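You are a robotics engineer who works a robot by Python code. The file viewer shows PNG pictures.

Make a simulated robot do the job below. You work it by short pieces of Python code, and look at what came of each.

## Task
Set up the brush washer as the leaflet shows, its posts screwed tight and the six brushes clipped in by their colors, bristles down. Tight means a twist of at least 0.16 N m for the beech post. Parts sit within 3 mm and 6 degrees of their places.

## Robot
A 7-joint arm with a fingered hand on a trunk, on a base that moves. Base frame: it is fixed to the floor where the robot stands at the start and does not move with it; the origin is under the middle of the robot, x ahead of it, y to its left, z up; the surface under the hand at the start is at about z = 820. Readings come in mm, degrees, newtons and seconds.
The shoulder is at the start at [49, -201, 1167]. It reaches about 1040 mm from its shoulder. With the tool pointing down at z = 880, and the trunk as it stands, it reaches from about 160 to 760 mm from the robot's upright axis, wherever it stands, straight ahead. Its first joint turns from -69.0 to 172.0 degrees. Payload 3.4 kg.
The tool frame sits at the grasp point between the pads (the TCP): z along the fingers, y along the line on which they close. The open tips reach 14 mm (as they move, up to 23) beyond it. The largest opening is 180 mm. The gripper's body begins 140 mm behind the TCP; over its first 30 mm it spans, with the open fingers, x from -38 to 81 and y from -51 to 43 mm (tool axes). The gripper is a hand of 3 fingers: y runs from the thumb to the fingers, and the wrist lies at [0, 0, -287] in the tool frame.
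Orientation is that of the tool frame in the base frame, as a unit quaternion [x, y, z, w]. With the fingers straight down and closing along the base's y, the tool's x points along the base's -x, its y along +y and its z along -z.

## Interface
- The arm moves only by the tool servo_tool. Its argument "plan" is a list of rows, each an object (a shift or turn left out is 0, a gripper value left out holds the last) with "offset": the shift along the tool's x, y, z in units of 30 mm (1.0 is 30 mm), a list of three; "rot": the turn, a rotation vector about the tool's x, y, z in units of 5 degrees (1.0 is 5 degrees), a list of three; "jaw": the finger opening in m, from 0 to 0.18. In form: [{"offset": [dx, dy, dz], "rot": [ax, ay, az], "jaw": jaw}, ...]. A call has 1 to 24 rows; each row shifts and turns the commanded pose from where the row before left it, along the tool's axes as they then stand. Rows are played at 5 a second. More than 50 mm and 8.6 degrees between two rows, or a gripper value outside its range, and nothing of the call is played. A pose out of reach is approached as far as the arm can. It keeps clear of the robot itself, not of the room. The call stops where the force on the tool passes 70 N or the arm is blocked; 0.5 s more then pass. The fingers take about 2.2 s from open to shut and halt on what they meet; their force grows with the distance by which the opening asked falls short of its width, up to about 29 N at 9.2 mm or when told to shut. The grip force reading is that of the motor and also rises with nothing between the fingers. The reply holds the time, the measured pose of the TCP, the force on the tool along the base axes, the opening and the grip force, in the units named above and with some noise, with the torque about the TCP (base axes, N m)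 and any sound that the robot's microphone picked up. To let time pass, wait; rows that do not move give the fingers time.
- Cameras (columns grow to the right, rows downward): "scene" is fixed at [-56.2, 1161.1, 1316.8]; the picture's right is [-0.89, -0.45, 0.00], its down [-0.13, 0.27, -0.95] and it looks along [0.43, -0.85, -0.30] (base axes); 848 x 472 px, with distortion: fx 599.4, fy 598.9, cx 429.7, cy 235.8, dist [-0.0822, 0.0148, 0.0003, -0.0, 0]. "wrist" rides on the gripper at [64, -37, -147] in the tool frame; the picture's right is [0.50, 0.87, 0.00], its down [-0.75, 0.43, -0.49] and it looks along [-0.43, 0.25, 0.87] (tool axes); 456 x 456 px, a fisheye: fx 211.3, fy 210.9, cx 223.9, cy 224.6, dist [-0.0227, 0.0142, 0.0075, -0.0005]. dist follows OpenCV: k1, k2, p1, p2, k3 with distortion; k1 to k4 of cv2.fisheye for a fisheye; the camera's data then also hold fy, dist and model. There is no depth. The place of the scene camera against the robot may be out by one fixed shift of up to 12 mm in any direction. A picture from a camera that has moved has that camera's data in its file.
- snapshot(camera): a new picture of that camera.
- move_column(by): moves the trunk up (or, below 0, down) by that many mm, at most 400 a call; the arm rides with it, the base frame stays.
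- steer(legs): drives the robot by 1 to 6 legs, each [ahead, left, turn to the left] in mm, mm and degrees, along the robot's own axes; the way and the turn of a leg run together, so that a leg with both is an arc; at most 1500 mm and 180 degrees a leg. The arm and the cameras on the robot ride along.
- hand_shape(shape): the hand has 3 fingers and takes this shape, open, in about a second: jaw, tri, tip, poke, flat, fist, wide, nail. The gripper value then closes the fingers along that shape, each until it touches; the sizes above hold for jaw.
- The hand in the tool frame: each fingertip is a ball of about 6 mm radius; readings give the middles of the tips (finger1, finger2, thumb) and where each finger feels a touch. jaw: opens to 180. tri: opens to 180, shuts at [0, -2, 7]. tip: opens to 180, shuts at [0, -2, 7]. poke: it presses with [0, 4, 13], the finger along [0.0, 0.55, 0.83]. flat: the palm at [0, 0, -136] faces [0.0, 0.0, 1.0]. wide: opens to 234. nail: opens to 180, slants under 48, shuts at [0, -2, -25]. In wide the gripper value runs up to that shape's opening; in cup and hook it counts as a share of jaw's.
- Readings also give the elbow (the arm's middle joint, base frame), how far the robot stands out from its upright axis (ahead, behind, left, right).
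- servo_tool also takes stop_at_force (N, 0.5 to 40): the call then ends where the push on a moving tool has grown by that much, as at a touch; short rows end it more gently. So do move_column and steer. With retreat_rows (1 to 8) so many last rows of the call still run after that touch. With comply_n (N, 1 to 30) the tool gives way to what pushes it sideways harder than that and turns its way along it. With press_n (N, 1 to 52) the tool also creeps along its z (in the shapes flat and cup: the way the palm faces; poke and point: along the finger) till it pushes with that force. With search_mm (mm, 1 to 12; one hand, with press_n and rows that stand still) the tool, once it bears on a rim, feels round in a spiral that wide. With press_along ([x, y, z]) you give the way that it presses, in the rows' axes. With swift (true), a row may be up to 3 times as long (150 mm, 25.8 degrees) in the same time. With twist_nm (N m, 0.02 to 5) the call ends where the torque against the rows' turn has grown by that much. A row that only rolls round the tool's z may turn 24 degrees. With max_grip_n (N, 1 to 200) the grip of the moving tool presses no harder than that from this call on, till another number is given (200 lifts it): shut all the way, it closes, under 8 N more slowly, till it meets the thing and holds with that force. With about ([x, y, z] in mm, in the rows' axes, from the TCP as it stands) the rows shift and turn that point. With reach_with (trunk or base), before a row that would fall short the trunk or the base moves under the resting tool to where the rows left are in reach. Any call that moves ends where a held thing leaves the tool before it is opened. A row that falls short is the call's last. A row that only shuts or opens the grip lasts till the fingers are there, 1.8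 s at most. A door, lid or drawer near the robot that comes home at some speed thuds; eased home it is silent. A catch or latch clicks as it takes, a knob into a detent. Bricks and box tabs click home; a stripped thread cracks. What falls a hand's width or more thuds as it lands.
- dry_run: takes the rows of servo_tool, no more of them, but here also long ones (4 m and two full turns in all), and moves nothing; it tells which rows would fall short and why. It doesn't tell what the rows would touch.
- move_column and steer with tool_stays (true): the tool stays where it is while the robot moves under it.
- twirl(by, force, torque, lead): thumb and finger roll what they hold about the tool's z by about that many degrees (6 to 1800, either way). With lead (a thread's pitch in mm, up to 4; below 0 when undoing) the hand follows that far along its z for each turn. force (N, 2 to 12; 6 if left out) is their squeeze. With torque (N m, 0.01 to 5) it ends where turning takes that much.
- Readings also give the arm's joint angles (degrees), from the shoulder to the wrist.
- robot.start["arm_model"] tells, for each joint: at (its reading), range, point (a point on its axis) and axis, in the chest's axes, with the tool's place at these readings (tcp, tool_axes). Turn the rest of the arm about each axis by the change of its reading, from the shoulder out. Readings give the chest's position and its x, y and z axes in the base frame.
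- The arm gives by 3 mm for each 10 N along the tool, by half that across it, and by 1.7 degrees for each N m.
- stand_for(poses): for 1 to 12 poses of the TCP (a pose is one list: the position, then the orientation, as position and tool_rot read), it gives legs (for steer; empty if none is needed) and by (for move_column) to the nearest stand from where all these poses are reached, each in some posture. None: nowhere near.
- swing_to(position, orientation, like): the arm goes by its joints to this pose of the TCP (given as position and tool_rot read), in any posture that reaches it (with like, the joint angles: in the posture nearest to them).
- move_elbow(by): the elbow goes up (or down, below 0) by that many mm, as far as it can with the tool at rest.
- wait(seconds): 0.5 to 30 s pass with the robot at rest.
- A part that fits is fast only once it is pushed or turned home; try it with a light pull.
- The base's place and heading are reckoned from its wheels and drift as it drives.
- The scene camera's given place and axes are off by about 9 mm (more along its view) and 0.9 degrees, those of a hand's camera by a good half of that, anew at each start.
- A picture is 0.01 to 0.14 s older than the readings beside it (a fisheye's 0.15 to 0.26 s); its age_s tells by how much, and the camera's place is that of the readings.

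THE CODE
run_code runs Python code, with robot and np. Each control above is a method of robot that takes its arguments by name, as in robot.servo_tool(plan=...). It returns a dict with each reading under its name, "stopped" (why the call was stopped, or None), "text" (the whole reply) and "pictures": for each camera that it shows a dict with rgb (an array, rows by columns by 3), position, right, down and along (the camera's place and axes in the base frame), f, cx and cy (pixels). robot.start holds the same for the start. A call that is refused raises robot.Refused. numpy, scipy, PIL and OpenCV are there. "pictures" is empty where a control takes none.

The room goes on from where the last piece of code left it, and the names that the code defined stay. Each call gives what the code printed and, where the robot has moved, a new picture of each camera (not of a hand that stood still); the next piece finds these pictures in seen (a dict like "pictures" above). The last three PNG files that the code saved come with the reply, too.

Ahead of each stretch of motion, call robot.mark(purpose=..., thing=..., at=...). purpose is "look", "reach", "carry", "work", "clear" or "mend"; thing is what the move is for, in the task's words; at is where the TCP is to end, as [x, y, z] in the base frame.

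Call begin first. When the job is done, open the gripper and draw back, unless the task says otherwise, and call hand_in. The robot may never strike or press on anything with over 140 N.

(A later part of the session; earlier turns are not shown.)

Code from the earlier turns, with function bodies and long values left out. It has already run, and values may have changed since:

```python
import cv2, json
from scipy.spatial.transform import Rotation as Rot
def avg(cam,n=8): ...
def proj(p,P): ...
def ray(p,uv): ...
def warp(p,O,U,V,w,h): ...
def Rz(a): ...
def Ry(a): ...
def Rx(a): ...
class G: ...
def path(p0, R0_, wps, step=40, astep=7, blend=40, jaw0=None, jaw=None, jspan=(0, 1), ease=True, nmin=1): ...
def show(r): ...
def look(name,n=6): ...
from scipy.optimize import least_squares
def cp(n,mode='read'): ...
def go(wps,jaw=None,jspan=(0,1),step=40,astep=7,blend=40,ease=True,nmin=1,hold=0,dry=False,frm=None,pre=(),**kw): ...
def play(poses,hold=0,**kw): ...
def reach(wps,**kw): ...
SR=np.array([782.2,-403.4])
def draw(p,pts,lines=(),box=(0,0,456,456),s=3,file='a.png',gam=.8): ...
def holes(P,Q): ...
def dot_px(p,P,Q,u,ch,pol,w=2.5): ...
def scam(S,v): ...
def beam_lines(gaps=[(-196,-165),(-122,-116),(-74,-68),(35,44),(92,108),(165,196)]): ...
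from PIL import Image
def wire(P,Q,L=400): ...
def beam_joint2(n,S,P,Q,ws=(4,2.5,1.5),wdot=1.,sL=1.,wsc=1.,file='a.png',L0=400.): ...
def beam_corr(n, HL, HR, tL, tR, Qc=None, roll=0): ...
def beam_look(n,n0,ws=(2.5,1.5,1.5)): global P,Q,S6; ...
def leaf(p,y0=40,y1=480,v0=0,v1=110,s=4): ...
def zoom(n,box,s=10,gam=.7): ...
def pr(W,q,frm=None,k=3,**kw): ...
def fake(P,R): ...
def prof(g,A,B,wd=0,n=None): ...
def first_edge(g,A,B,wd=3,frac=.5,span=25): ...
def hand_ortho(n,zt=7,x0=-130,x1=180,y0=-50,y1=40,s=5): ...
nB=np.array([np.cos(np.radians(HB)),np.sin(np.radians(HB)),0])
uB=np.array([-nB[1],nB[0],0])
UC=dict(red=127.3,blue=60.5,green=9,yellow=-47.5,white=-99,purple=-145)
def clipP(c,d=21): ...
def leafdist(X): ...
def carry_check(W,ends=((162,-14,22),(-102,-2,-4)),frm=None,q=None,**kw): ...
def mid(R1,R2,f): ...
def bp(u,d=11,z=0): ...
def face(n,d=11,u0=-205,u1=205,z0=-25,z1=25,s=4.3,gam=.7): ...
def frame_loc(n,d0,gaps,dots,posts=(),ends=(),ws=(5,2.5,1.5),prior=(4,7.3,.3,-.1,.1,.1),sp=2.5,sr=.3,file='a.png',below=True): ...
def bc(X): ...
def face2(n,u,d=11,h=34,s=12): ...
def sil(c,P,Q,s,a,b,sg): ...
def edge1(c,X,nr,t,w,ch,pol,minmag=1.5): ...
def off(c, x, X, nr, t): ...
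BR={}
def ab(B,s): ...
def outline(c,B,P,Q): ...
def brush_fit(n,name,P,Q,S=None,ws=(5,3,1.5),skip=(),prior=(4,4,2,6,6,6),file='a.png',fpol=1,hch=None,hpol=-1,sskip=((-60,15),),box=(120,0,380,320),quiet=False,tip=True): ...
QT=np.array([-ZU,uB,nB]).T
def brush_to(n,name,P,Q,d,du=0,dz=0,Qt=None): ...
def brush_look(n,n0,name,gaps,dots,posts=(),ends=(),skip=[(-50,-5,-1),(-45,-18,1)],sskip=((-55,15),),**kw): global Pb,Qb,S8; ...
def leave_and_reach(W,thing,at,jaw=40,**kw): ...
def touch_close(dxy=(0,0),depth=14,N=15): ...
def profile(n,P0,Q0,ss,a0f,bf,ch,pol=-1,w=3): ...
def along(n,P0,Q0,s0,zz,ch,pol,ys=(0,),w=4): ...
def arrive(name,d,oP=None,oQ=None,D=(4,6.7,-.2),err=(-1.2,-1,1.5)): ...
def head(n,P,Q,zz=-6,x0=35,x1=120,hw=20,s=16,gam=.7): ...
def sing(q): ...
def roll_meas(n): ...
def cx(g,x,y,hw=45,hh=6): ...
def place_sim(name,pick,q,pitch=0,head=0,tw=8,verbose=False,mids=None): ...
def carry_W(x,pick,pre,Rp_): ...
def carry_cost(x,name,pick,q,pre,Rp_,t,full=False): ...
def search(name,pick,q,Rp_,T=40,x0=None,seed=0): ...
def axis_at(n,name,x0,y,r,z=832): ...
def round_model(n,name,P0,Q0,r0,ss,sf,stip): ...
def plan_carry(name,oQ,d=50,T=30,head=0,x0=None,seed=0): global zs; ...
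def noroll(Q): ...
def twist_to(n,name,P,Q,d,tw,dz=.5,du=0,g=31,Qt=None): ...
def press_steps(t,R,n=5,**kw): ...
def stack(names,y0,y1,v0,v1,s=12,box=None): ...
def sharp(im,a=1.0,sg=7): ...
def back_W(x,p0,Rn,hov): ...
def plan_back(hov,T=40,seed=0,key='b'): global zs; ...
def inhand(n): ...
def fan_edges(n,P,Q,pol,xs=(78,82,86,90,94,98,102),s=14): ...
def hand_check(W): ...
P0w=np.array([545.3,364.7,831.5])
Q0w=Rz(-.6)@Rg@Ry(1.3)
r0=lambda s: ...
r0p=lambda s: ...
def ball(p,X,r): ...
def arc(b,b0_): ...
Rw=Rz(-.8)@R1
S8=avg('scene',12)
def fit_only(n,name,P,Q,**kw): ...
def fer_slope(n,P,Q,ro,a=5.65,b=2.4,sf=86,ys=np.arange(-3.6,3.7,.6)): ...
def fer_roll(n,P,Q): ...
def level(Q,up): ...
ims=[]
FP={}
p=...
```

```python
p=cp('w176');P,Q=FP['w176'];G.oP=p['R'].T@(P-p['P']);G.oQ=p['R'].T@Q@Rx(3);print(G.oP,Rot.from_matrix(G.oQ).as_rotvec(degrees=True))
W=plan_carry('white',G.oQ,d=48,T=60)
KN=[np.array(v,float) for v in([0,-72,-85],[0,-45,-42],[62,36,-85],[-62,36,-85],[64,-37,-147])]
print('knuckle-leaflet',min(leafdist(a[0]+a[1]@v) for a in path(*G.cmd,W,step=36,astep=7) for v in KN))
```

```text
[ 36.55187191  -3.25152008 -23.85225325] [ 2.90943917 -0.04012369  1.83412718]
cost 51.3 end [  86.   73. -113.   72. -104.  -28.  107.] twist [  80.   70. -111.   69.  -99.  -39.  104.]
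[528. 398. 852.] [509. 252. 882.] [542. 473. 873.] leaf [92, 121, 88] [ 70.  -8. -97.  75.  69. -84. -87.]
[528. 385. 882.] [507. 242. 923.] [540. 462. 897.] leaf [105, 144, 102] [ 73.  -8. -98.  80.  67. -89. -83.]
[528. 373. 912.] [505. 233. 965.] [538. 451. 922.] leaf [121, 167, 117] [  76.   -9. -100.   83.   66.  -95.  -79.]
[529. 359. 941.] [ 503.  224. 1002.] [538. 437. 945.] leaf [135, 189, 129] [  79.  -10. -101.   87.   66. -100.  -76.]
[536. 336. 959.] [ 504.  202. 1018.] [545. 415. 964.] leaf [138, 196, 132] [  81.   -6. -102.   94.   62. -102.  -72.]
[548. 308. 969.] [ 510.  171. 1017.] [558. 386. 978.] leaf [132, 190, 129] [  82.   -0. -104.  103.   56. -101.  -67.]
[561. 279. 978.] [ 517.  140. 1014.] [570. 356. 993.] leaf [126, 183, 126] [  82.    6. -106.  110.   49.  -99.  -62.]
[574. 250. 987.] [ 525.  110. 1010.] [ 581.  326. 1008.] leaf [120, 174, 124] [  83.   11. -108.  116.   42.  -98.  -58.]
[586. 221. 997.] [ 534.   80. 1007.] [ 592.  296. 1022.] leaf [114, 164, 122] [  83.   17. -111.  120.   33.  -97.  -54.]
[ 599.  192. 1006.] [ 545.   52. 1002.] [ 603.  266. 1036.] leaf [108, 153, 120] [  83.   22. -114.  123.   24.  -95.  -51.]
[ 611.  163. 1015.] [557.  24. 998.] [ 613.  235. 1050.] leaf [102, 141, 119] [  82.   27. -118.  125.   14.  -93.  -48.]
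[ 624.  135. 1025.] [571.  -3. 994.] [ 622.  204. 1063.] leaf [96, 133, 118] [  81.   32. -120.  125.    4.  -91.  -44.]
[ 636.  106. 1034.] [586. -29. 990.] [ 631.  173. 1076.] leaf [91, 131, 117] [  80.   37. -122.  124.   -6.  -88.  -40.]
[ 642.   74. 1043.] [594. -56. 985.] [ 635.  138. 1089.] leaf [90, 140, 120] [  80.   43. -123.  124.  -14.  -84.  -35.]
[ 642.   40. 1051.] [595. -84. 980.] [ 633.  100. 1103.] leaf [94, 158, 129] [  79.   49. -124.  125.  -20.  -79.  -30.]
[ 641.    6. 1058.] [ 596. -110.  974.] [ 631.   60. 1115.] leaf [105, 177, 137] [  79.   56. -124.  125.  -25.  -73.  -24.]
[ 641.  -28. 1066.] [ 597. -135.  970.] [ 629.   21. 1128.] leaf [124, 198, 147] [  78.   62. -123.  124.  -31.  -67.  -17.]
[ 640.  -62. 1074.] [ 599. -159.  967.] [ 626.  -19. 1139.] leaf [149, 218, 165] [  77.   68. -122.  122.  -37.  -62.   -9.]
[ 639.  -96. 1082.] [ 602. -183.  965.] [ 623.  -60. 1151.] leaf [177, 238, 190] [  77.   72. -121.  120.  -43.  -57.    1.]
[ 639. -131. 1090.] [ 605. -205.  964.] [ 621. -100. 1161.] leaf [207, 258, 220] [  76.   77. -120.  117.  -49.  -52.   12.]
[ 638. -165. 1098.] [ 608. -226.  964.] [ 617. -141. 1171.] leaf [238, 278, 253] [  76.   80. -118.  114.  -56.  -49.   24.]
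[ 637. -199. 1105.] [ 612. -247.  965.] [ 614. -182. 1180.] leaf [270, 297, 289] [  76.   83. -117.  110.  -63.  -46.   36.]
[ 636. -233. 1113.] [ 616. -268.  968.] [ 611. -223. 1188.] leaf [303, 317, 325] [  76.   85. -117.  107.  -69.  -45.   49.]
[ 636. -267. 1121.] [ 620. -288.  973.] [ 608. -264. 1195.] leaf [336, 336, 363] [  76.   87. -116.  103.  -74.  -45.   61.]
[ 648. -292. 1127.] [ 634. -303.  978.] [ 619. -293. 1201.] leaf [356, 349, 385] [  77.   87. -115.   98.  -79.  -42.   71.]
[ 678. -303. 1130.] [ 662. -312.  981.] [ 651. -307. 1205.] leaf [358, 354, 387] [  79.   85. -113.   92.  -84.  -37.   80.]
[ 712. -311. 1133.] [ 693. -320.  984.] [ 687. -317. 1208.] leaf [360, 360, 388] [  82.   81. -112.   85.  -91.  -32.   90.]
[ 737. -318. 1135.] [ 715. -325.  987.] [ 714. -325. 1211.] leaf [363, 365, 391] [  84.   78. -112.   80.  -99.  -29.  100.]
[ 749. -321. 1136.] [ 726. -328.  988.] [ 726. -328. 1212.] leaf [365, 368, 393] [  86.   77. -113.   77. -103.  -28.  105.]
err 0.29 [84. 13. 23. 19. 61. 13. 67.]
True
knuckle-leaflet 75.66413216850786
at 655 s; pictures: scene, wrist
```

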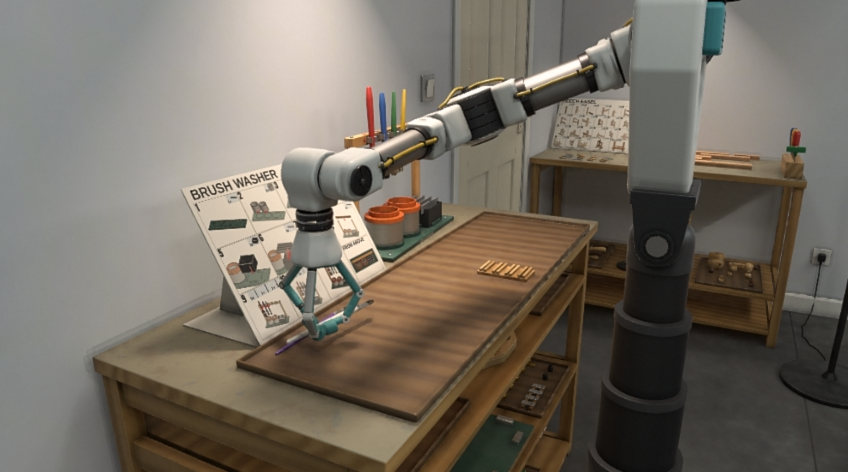

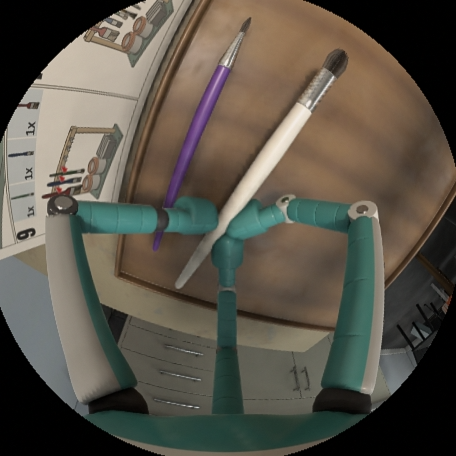

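```python
print(len(path(*G.cmd,W,step=46,astep=8.4)))
r=go(W,step=46,astep=8.4,hold=1)
r=robot.wait(seconds=.5);show(r)
WHITE=dict(gaps=[(-180,-170),(-124,-118),(-30,-18),(28,38),(92,104)],dots=['purple','yellow'],posts=[(SR,[(1010,1075)])],ends=(-1,),skip=[(-56,-14,-1),(-62,-8,1)])
look('w177',12);S8=avg('scene',12)
frame_loc('w177',G.D['w156'],WHITE['gaps'],WHITE['dots'],posts=WHITE['posts'],ends=WHITE['ends'],file='b.png');p=cp('w177')
Pb,Qb=p['P']+p['R']@G.oP,p['R']@G.oQ;print(bc(Pb)-[UC['white'],0,0])
draw(p,[],[[Pb+Qb@[s,y*np.interp(s,BR['white']['s'],BR['white']['a']),0] for s in np.linspace(-109,86,30)] for y in(-1,1)],box=(120,0,380,320),s=4,file='a.png');
```

```text
24
t 661.3 p [ 750.5 -321.3 1136.7] z [ 0.992  0.127 -0.001] y [-0.127  0.991 -0.037] F [-0.3, 1.0, -1.3] T [0.01, -0.05, 0.01] open 8.8 gf 5.0 stop None
   q [82.4, 77.7, -107.9, 78.4, -103.1, -26.5, 102.8] tips [[2.8, 3.7, -24.7], [-6.7, 4.3, -26.3], [-0.1, -13.5, -26.6]] {'mean force': [0.23, -0.08, -0.11], 'touch': [[1.3, 0.9, -22.0], None, [0.2, -9.9, -22.6]]}
   err [ 1.2 -0.6  0.2] [-0.27 -0.07 -0.17]
t 661.8 p [ 750.4 -321.5 1136.8] z [ 0.992  0.128 -0.001] y [-0.128  0.991 -0.035] F [-0.2, 0.5, 0.1] T [-0.01, 0.01, -0.05] open 8.8 gf 4.9 stop None
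   q [82.4, 77.7, -107.9, 78.4, -103.1, -26.5, 102.8] tips [[2.8, 3.7, -24.7], [-6.7, 4.3, -26.3], [-0.1, -13.5, -26.6]] {'mean force': [-0.21, -0.02, -0.13], 'touch': [[1.2, 1.0, -22.3], None, [-0.1, -9.5, -23.5]]}
w177 [ 751.7 -321.2 1135.1]
w177 D [ 4.2   6.39  0.39 -0.13  0.12  0.09  0.1   0.26] 13 12 1 med 0.12 dots [0.   0.16]
[-1.04412216 44.13175271  1.27750506]
at 662 s; pictures: scene, wrist, b.png, a.png
```

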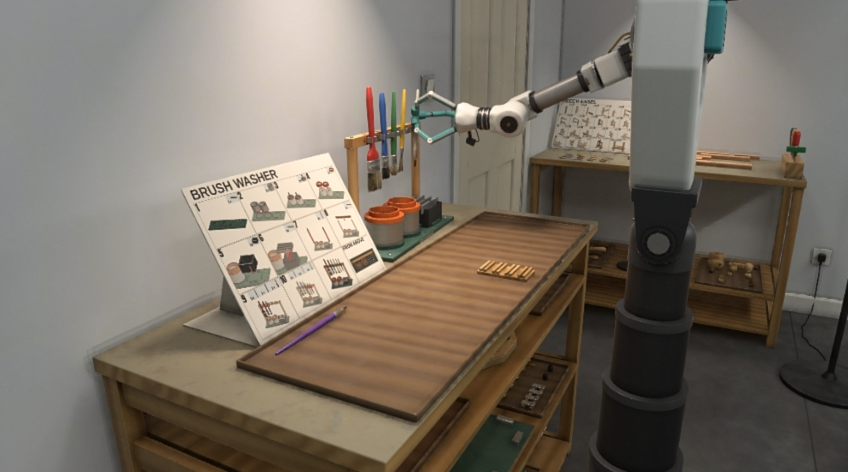

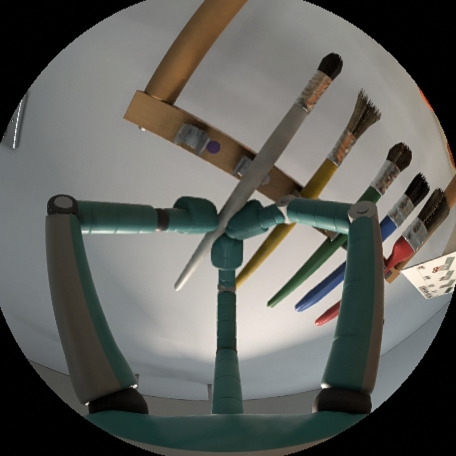

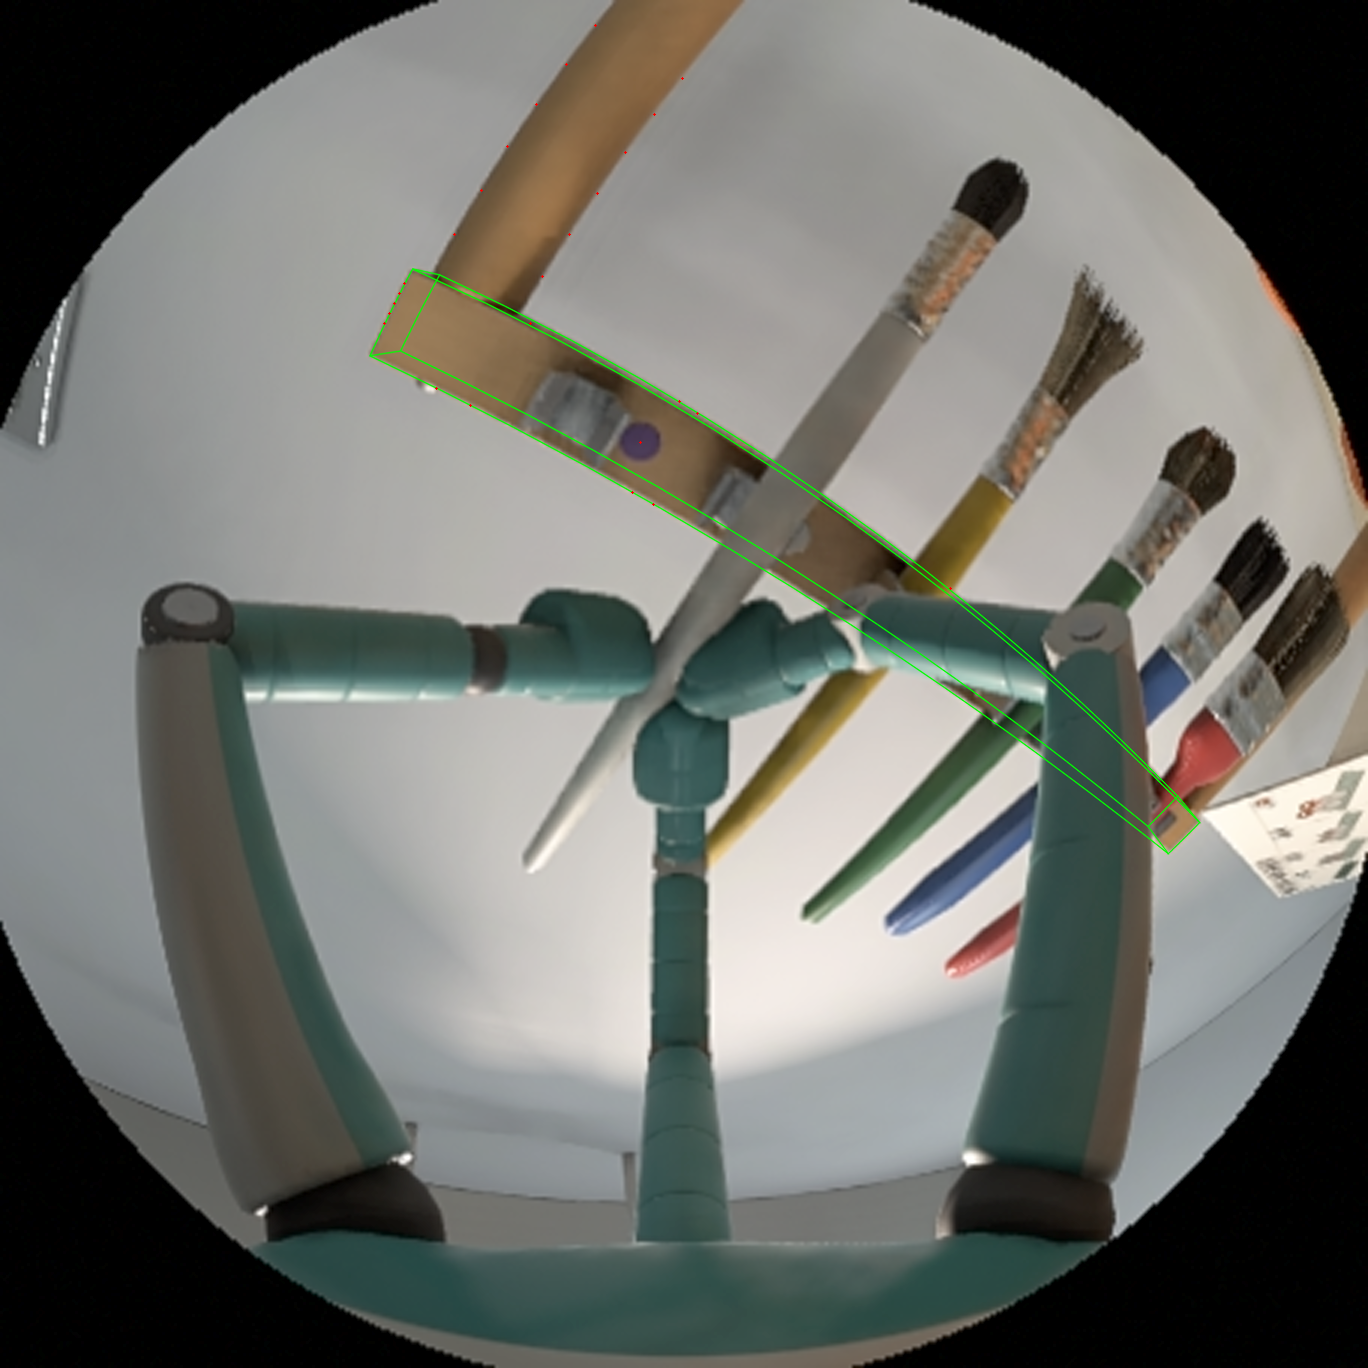

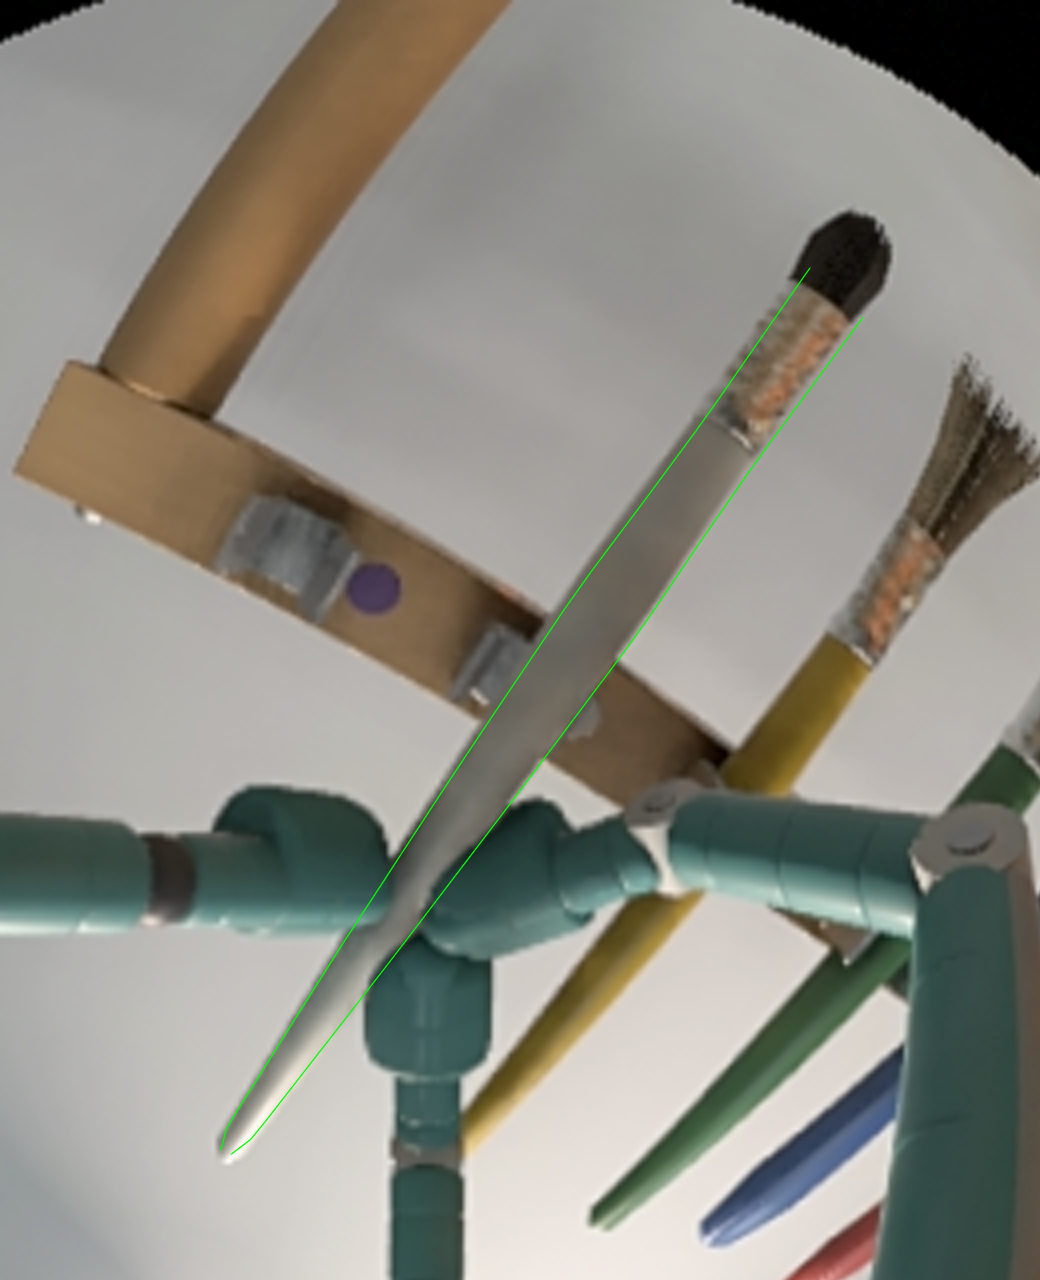

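```python
def white_fit(n,P,Q,S=None,file='a.png',held=True):
    p=cp(n);B=BR['white'];rad=lambda s:np.interp(s,B['s'],B['a']);LU=[1/3]*3
    def pose(x): return P+Q@x[:3],Q@Rot.from_rotvec(np.radians([0,x[3],x[4]])).as_matrix()
    x=np.zeros(6)
    for w in(4,2.5,1.5):
        P1,Q1=pose(x);obs=[]
        for s in (20,25,30,35,40,45,50,54,-62,-68,-74,-80,-86,-92,-98):
            for sg in(1,-1):
                if s<0 and sg==1: continue
                X,nr=sil(p,P1,Q1,s,rad(s),rad(s),sg);e=edge1(p,X,nr,Q1[:,0],w,LU,1)
                if e is not None: obs.append(('s',s,sg,e))
        for y in(-3,-1.5,0,1.5,3):
            X=P1+Q1@[86,y,-2.4*np.sqrt(1-(y/5.65)**2)];e=edge1(p,X,Q1[:,0],Q1[:,1],w+2,LU,-1)
            if e is not None: obs.append(('f',86,y,e))
        e=edge1(p,P1+Q1@[-109.3,0,0],Q1[:,0],Q1[:,1],w+1,LU,1)
        if e is not None: obs+=[('t',-109.3,0,e)]*3
        def res(x):
            P1,Q1=pose(x);o=[]
            for k,s,sg,e in obs:
                if k=='s': X,nr=sil(p,P1,Q1,s,rad(s),rad(s),sg);o.append((off(p,e,X,nr,Q1[:,0])-x[5])/.2)
                elif k=='f': X=P1+Q1@[86,sg,-2.4*np.sqrt(1-(sg/5.65)**2)];o.append(off(p,e,X,Q1[:,0],Q1[:,1])/.3)
                else: o.append(off(p,e,P1+Q1@[s,0,0],Q1[:,0],Q1[:,1])/.8)
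            if held:
                a=p['R'].T@(P1-p['P']);d=p['R'].T@Q1[:,0];g=a-d*a[0]/d[0];o+=[(g[2]+22)/.8,(a[0]-36.5)/.8]
            return np.r_[o,x[5]/.2,x[:3]/5]
        x=least_squares(res,x,loss='soft_l1').x
    P1,Q1=pose(x);oP=p['R'].T@(P1-p['P']);oQ=p['R'].T@Q1
    print(n,'in hand',oP.round(1),Rot.from_matrix(oQ).as_rotvec(degrees=True).round(1),'| du,d,dz',(bc(P1)-[UC['white'],0,0]).round(1),'roll,pitch,tilt',Rot.from_matrix(QT.T@Q1).as_rotvec(degrees=True).round(1),'bias',x[5].round(2),'n',len(obs),np.median(abs(res(x))).round(2))
    L=lambda c:[[sil(c,P1,Q1,s,rad(s),rad(s),sg)[0] for s in np.linspace(-109,86,30)] for sg in(1,-1)]+[[P1+Q1@[s,y,z] for y in(-7,7)] for s,z in((0,0),(56.3,-5),(86,-2.4),(106.3,0),(-109.3,0))]
    if file:
        im=draw(p,[o[3] for o in obs],L(p),box=(120,0,380,320),s=4,file=None)
        if S is not None:
            c=scam(S,G.sv);m=proj(c,P1[None])[0].round().astype(int);im=np.concatenate([im,draw(c,[],L(c),box=(m[0]-30,m[1]-64,m[0]+30,m[1]+64),s=10,file=None)],1)
        Image.fromarray(im).save(file)
    if held: G.oP,G.oQ=oP,oQ
    return P1,Q1
from scipy.optimize import least_squares
p=cp('w177');Q1=p['R']@G.oQ@Ry(-3)@Rz(-.3);P1=p['P']+p['R']@(G.oP+[0,-.2,3])
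Pb,Qb=white_fit('w177',P1,Q1,S8)
```

```text
w177 in hand [ 36.3  -3.3 -21.3] [ 2.9 -2.9  2.2] | du,d,dz [-0.9 41.5  1.5] roll,pitch,tilt [-0.5 -2.7  0.1] bias 0.24 n 31 0.28
at 662 s; pictures: a.png
```

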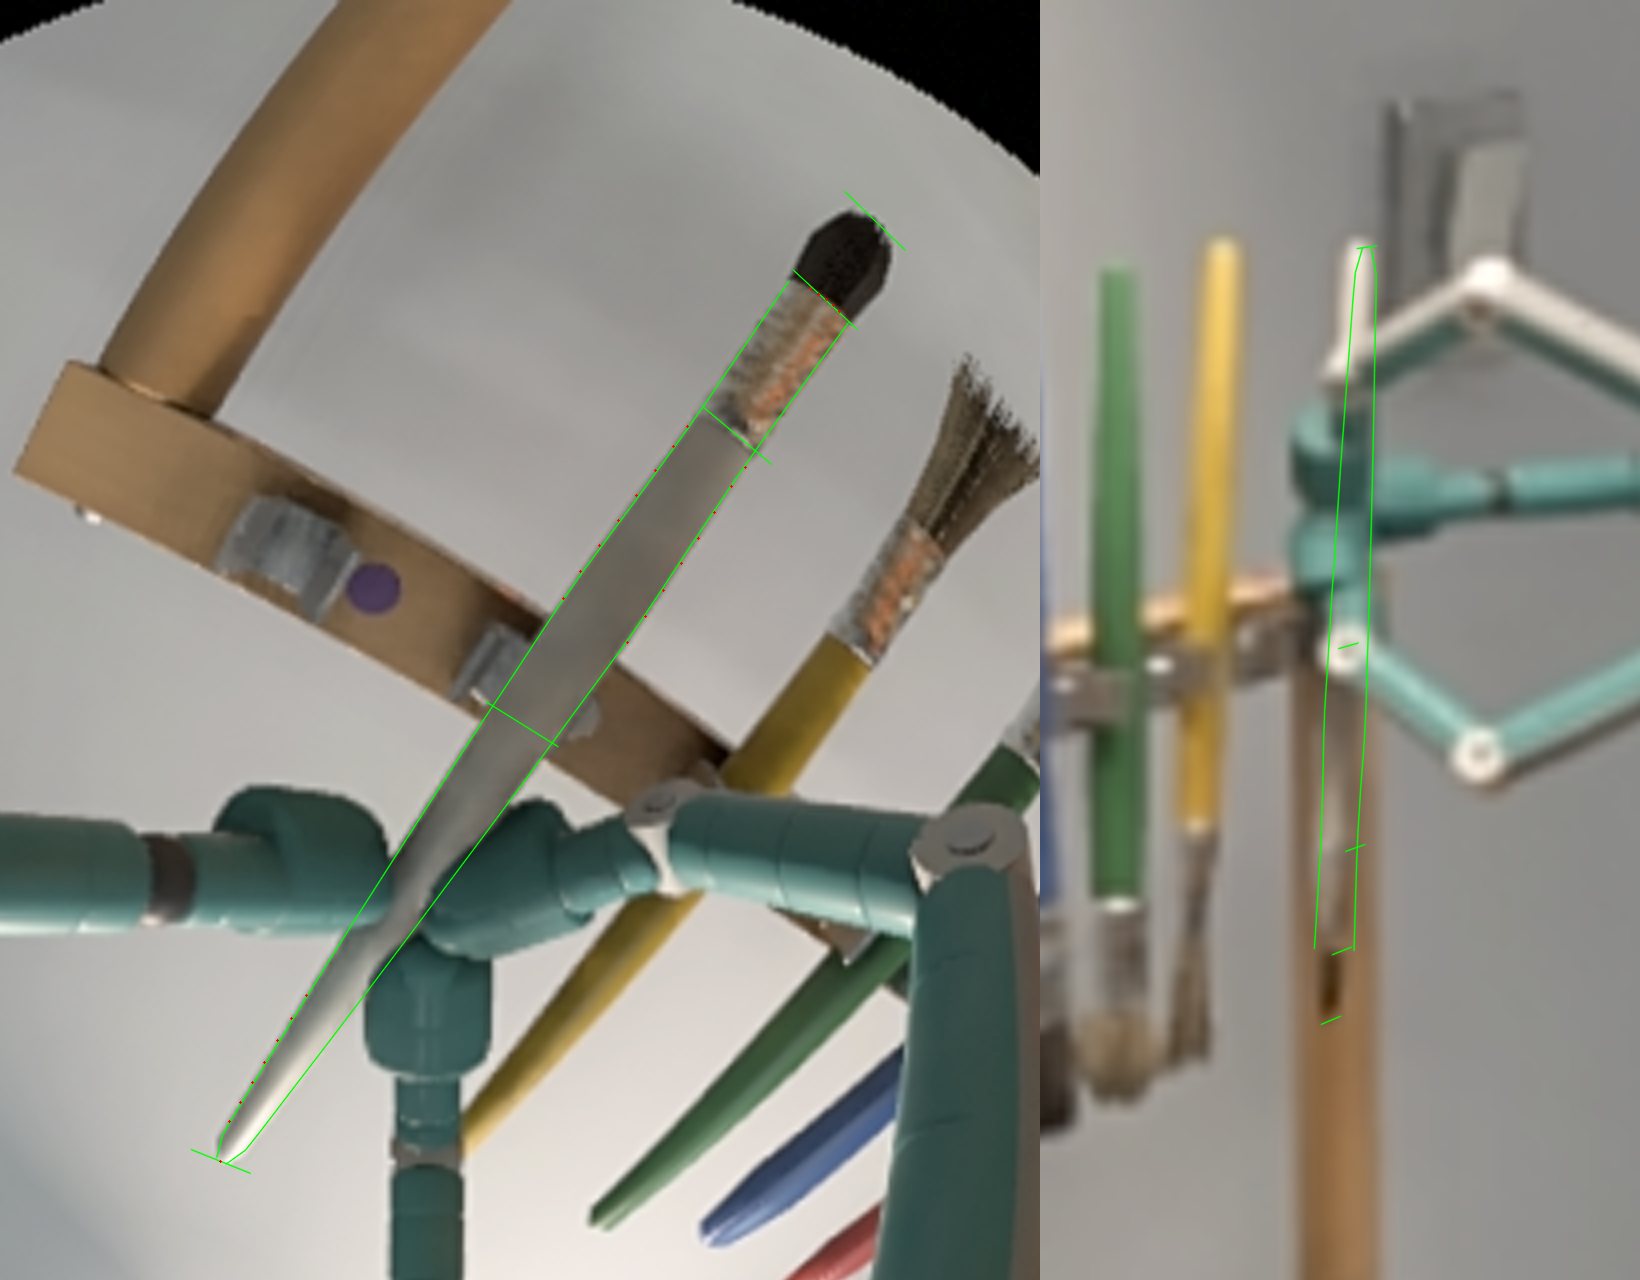

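```python
def head_w(n,P,Q,xs=(88,90,92,94,96,98,100),s=20):
    im=warp(cp(n),P+Q@[80,-10,0],Q[:,0]/s,Q[:,1]/s,30*s,20*s).astype(np.float32).mean(2);o=[]
    for x in xs:
        c=int((x-80)*s);v=cv2.GaussianBlur(im[:,c-s:c+s].mean(1)[:,None],(0,0),3)[:,0];g=np.gradient(v);y=np.arange(len(g))/s-10;e=[]
        for sg in(-1,1):
            m=abs(y-sg*6.3)<1.8;k=np.where(m)[0][np.argmax(sg*g[m])];e.append(y[k])
        o.append(e)
    o=np.array(o);return (o[:,1]-o[:,0]).round(2),(o[:,1]-o[:,0]).mean().round(2)
P6,Q6=FP['w176'];Q6=Q6@Rx(3)
for n,P,Q in(('w176',P6,Q6),('w177',Pb,Qb)):
    print(n,head_w(n,P,Q),fer_roll(n,P,Q)[0],fer_slope(n,P,Q,0)[2].round(2))
ims=[head('w176',P6,Q6,zz=0,x0=52,x1=112,hw=10,s=24,gam=.7),head('w177',Pb,Qb,zz=0,x0=52,x1=112,hw=10,s=24,gam=.5)]
for im in ims: im[240,::6]=(0,255,0)
Image.fromarray(np.concatenate(ims,0)).save('a.png')
```

```text
w176 (array([12.8 , 13.2 , 13.65, 14.25, 14.45, 13.7 , 12.6 ]), np.float64(13.52)) 1.3331220652688962 [-0.13 -0.09  0.01  0.07  0.13  0.14  0.12  0.19  0.17  0.09 -0.25 -0.25  0.03]
w177 (array([12.85, 13.4 , 13.9 , 14.4 , 14.55, 13.9 , 12.75]), np.float64(13.68)) -16.476592786630473 [-0.42 -0.27 -0.26 -0.13 -0.08  0.    0.03  0.11  0.17  0.26  0.35  0.43  0.54]
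at 662 s; pictures: a.png
```

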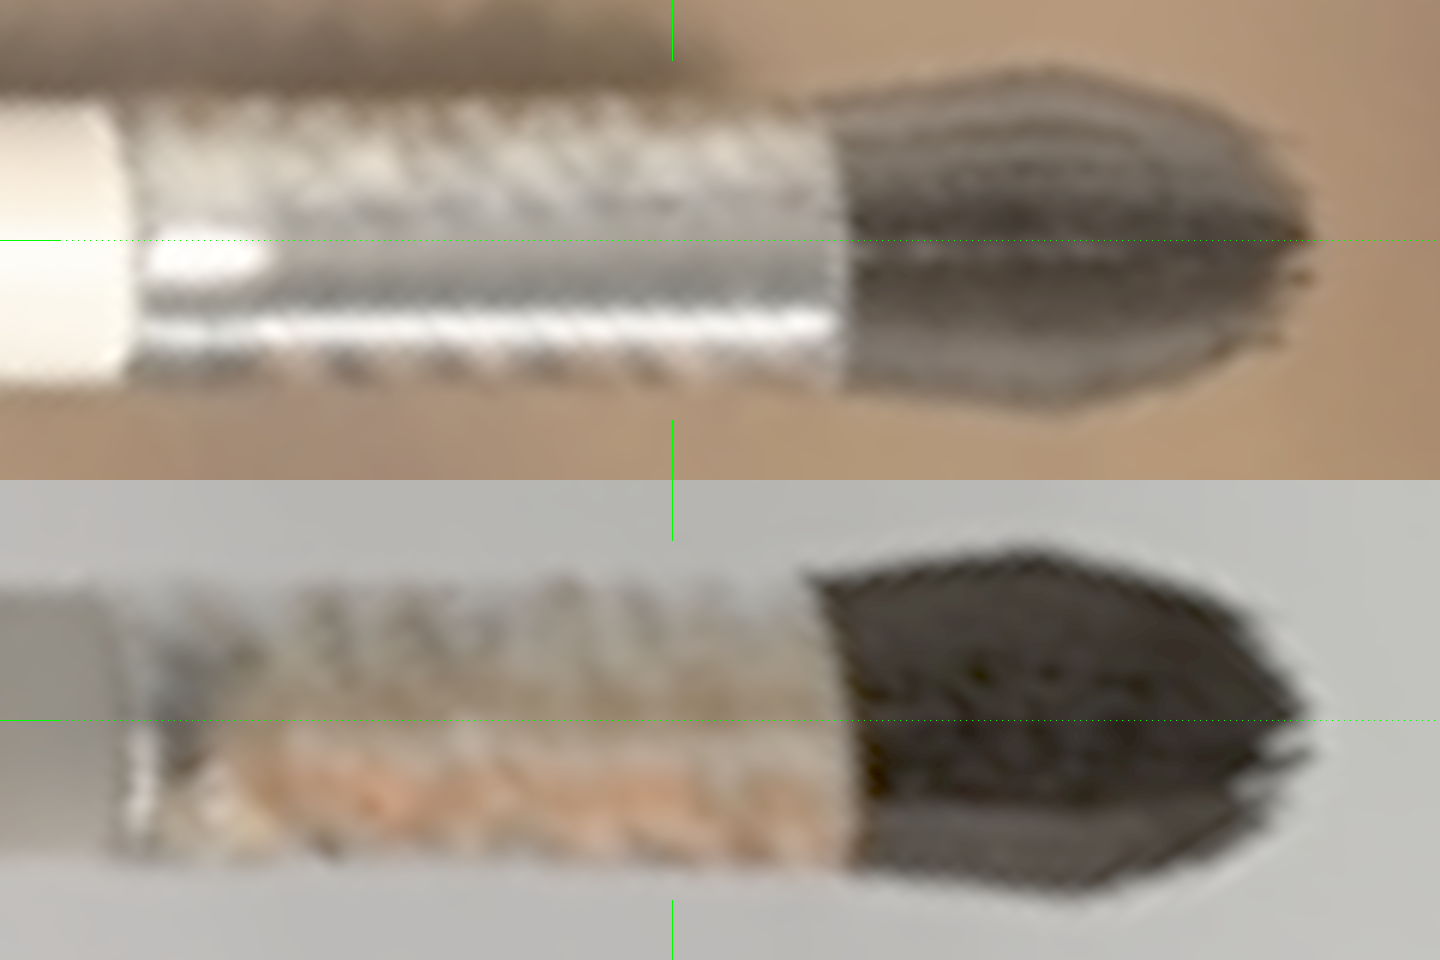

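```python
KS=np.array([86,90.5,95,98.5,101,103]);KA=np.array([5.8,6.35,6.9,6.2,5.4,4.3])
def head_roll(n,P,Q,ch=[1/3]*3,bb=.38,sides=(1,-1)):
    p=cp(n);x=np.r_[0,0,0,KA]
    def geo(x,s,sg):
        a=np.interp(s,KS,x[3:]);Qr=Q@Rx(x[0]);X,nr=sil(p,P+Q[:,1]*(x[1]+x[2]*(s-95)*.01),Qr,s,a,a*bb,sg);return X,nr
    for w in(2.2,1.5):
        obs=[]
        for s in np.arange(87.5,102.6,.5):
            for sg in sides:
                X,nr=geo(x,s,sg);e=edge1(p,X,nr,Q[:,0],w,ch,1)
                if e is not None: obs.append((s,sg,e))
        def res(x):
            o=[]
            for s,sg,e in obs:
                X,nr=geo(x,s,sg);d=ray(p,np.array(e)[None])[0] if False else None
                # intersect the pixel's ray with the plane through X that holds the axis and nr
                m=proj(p,np.array([X,X+Q[:,0],X+nr]));c=np.linalg.solve((m[1:]-m[0]).T,np.array(e)-m[0])
                o.append((c[1]-(np.interp(s+c[0],KS,x[3:])-np.interp(s,KS,x[3:])))/.08)
            return np.r_[o,x[2]/.3]
        sol=least_squares(res,x,loss='soft_l1');x=sol.x
    sd=np.sqrt(np.linalg.inv(sol.jac.T@sol.jac)[0,0]);return x[0].round(1),sd.round(1),x[1:].round(2),np.median(abs(sol.fun)).round(2),len(obs)
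for n in('w160','w161','w162','w174','w175','w176'): print(n,head_roll(n,*FP[n],ch=[1,0,0]))
for n in('w177',): print(n,head_roll(n,Pb,Qb),head_roll(n,Pb,Qb@Rx(-13)),fer_roll(n,Pb,Qb@Rx(-13))[0])
```

```text
w160 (np.float64(66.1), np.float64(1.0), array([ 0.61, -2.31, 11.57, 12.39, 13.71, 14.5 , 13.24, 11.93]), np.float64(0.65), 60)
w161 (np.float64(55.0), np.float64(4.8), array([ 0.63, -2.63, 11.08, 10.19, 11.46, 12.14, 10.52,  9.62]), np.float64(0.99), 61)
w162 (np.float64(57.1), np.float64(8.9), array([ 0.54, -0.61, 10.28, 10.94, 11.96, 12.46, 11.18,  9.99]), np.float64(0.92), 60)
w174 (np.float64(-63.9), np.float64(1.8), array([-0.76,  3.39,  9.1 ,  9.64,  9.04,  6.94,  6.  ,  6.4 ]), np.float64(1.65), 60)
w175 (np.float64(60.2), np.float64(0.6), array([ 0.66, -0.55, 12.84, 12.26, 13.3 , 14.04, 12.54, 11.48]), np.float64(0.58), 60)
w176 (np.float64(7.9), np.float64(1.6), array([ 0.01, -0.17,  6.31,  6.8 ,  7.43,  6.89,  6.21,  5.41]), np.float64(0.19), 62)
w177 (np.float64(-8.6), np.float64(1.7), array([ 0.04, -0.18,  5.97,  6.48,  7.08,  6.56,  5.79,  5.2 ]), np.float64(0.21), 62) (np.float64(4.5), np.float64(1.6), array([ 0.04, -0.12,  5.99,  6.47,  7.09,  6.55,  5.81,  5.2 ]), np.float64(0.23), 62) -3.302725677978513
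at 662 s; pictures: none, as the robot has not moved
```

```python
Qb=Qb@Rx(-12);G.oQ=G.oQ@Rx(-12)
t,R=twist_to('w177','white',Pb,Qb,33,1.5,dz=-1.2,du=0,g=36)
print(t,R[:,2],G.cmd[0]);zs=G.last['chest position'][2]
pr([(t,R),(t+nB*14,R)],np.array(G.last['joint angles']),k=1,step=12,astep=3.5)
print(reach([(t,R),(t+nB*14,R)]))
```

```text
[ 760.47723069 -324.04261991 1133.40301216] [ 0.99591846 -0.08745204 -0.02232867] [ 749.25039277 -320.72566048 1136.49310071]
   [ 751. -321. 1136.] [  81.   77. -108.   78.  -99.  -27.  100.]
   [ 753. -322. 1135.] [  78.   77. -106.   79.  -89.  -27.   90.]
   [ 756. -323. 1135.] [  76.   76. -105.   81.  -79.  -28.   80.]
   [ 759. -323. 1134.] [  75.   75. -105.   82.  -70.  -30.   71.]
   [ 764. -324. 1134.] [  75.   74. -105.   83.  -64.  -32.   66.]
   [ 771. -323. 1133.] [  75.   74. -105.   82.  -63.  -32.   65.]
   [ 774. -323. 1133.] [  75.   73. -105.   81.  -63.  -32.   65.]
   [ 774. -323. 1133.] [  75.   73. -105.   81.  -63.  -32.   65.]
7 err 0.3 margin [88. 69. 39. 61. 61. 83. 69.] max step [ 2.  1.  1.  2. 10.  2. 10.]
True
at 662 s; pictures: scene, wrist
```

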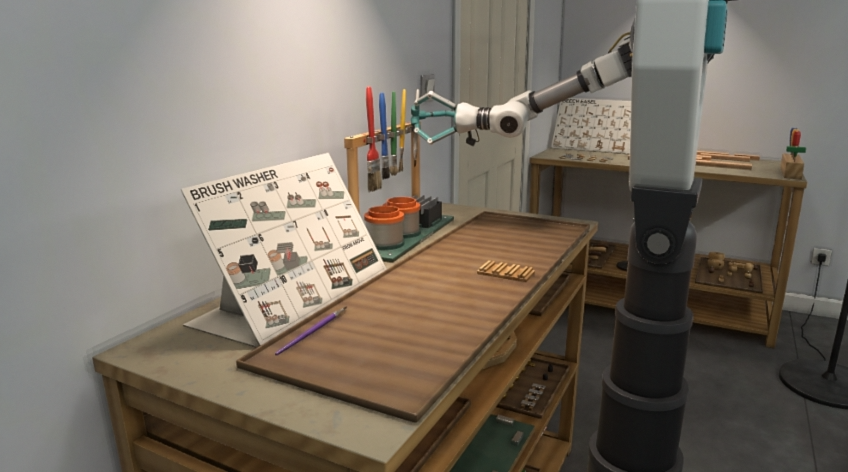

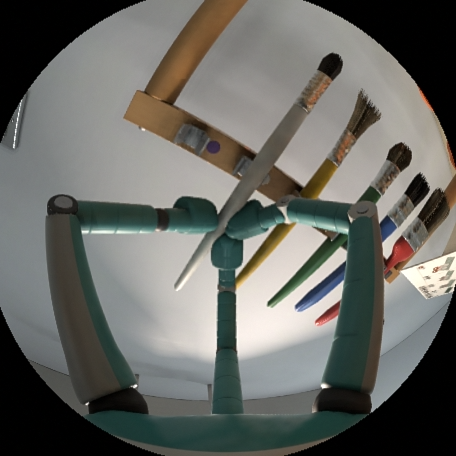

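```python
robot.mark(purpose='carry',thing='white brush',at=[float(x) for x in t+nB*11.5])
r=go([(t,R)],step=10,astep=3.5,hold=3,stop_at_force=3)
def white_look(n,n0):
    global Pb,Qb,S8
    look(n,12);S8=avg('scene',12)
    frame_loc(n,G.D[n0],WHITE['gaps'],['purple'],posts=WHITE['posts'],ends=WHITE['ends'],file=None);p=cp(n)
    Pb,Qb=white_fit(n,p['P']+p['R']@G.oP,p['R']@G.oQ,S8);print('roll',head_roll(n,Pb,Qb)[:2],fer_roll(n,Pb,Qb)[0].round(1))
white_look('w178','w177')
```

```text
t 663.5 p [ 761.  -324.9 1133.9] z [ 0.996 -0.086 -0.02 ] y [ 0.086  0.996 -0.028] F [0.5, 0.3, -0.1] T [0.01, -0.01, -0.02] open 8.8 gf 5.0 stop None
   q [74.9, 75.7, -105.0, 85.5, -62.0, -32.7, 62.7] tips [[2.8, 3.7, -24.7], [-6.7, 4.3, -26.3], [-0.1, -13.5, -26.6]] {'mean force': [-0.03, -0.13, 0.06], 'touch': [[1.1, 1.2, -21.6], None, [0.0, -8.9, -22.9]]}
   err [ 0.5 -0.9  0.5] [-0.07 -0.13  0.06]
w178 [ 761.5 -324.8 1132.4]
w178 D [ 4.08  6.3   0.17 -0.04  0.25  0.14  0.12  0.14] 16 12 1 med 0.16 dots [-0.01  0.1 ]
w178 in hand [ 36.4  -3.3 -20.9] [-9.  -3.3  1.5] | du,d,dz [-0.3 32.9 -1.2] roll,pitch,tilt [-0.2 -1.7 -0.2] bias 0.29 n 31 0.14
roll (np.float64(1.7), np.float64(2.4)) -3.1
at 664 s; pictures: scene, wrist, a.png
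```

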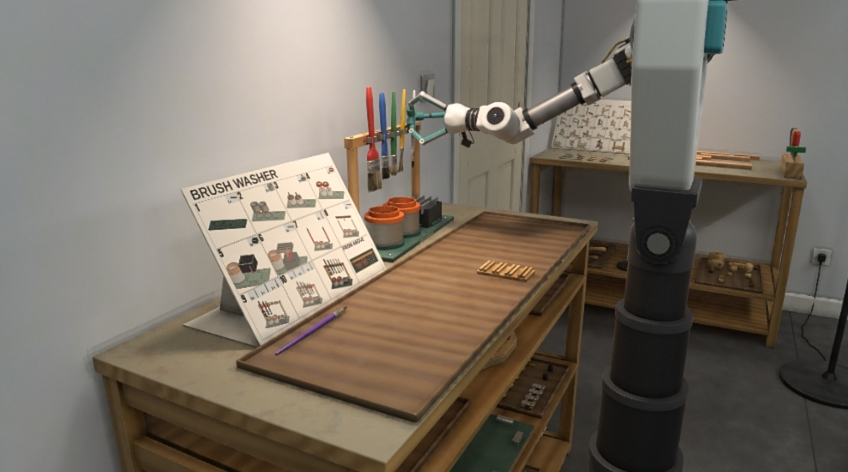

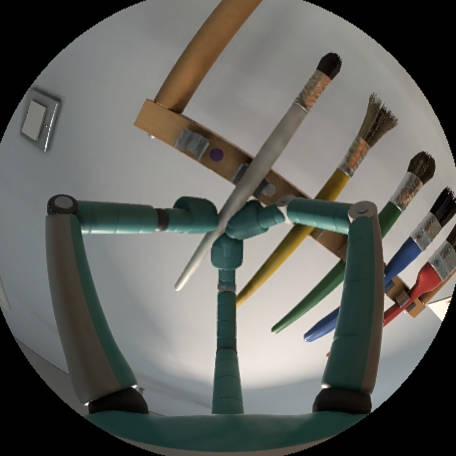

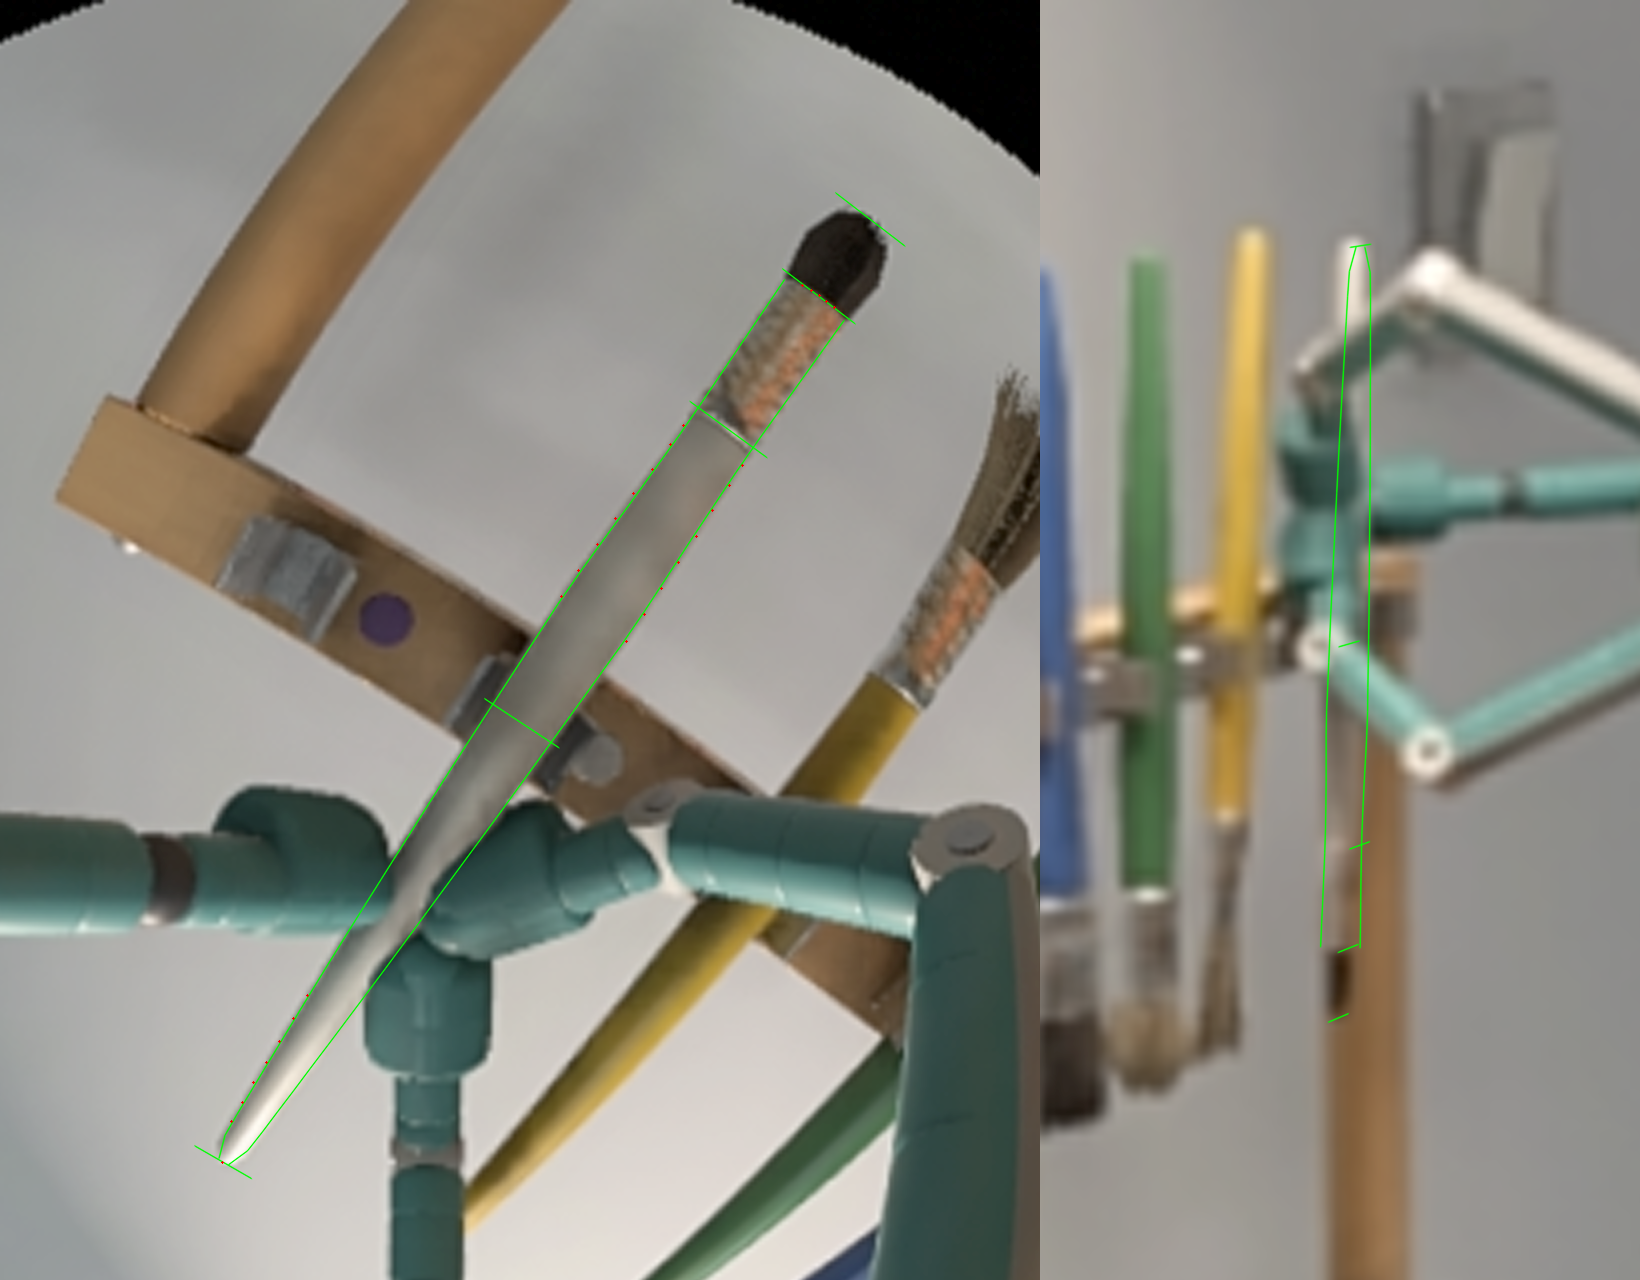

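```python
t0=G.cmd[0].copy();R=G.cmd[1];off_=uB*.3
robot.mark(purpose='work',thing='white brush',at=[float(x) for x in t0+nB*12])
ps=[(t0+nB*s+off_*min(1,s/6),R,None) for s in (3,6,8,9.5,10.7,11.6,12.3)]
r=play(ps,hold=2,stop_at_force=3)
white_look('w179','w178')
```

```text
t 665.5 p [ 771.8 -323.5 1133.9] z [ 0.996 -0.085 -0.02 ] y [ 0.084  0.996 -0.026] F [-2.3, -0.8, -0.2] T [-0.01, -0.01, 0.02] open 9.2 gf 4.9 stop None
   q [77.7, 74.0, -108.0, 83.6, -61.5, -32.7, 63.6] tips [[2.8, 3.7, -24.7], [-6.7, 4.3, -26.3], [-0.1, -13.5, -26.6]] {'mean force': [-2.0, 0.33, 0.03], 'touch': [[1.0, 1.1, -23.2], None, [0.7, -10.4, -23.3]], 'heard': 'snap'}
   err [-0.9 -0.6  0.5] [ 0.01 -0.13  0.14]
w179 [ 772.5 -323.3 1134. ]
w179 D [ 3.94  6.09 -0.05 -0.22  0.14  0.09  0.03  0.17] 15 12 1 med 0.13 dots [ 0.03 -0.01]
w179 in hand [ 36.4  -3.4 -21.1] [-9.  -3.1  1.3] | du,d,dz [ 0.1 22.3 -0.7] roll,pitch,tilt [-0.2 -1.6 -0.5] bias 0.3 n 31 0.15
roll (np.float64(-0.8), np.float64(2.2)) -8.1
at 666 s; pictures: scene, wrist, a.png
```

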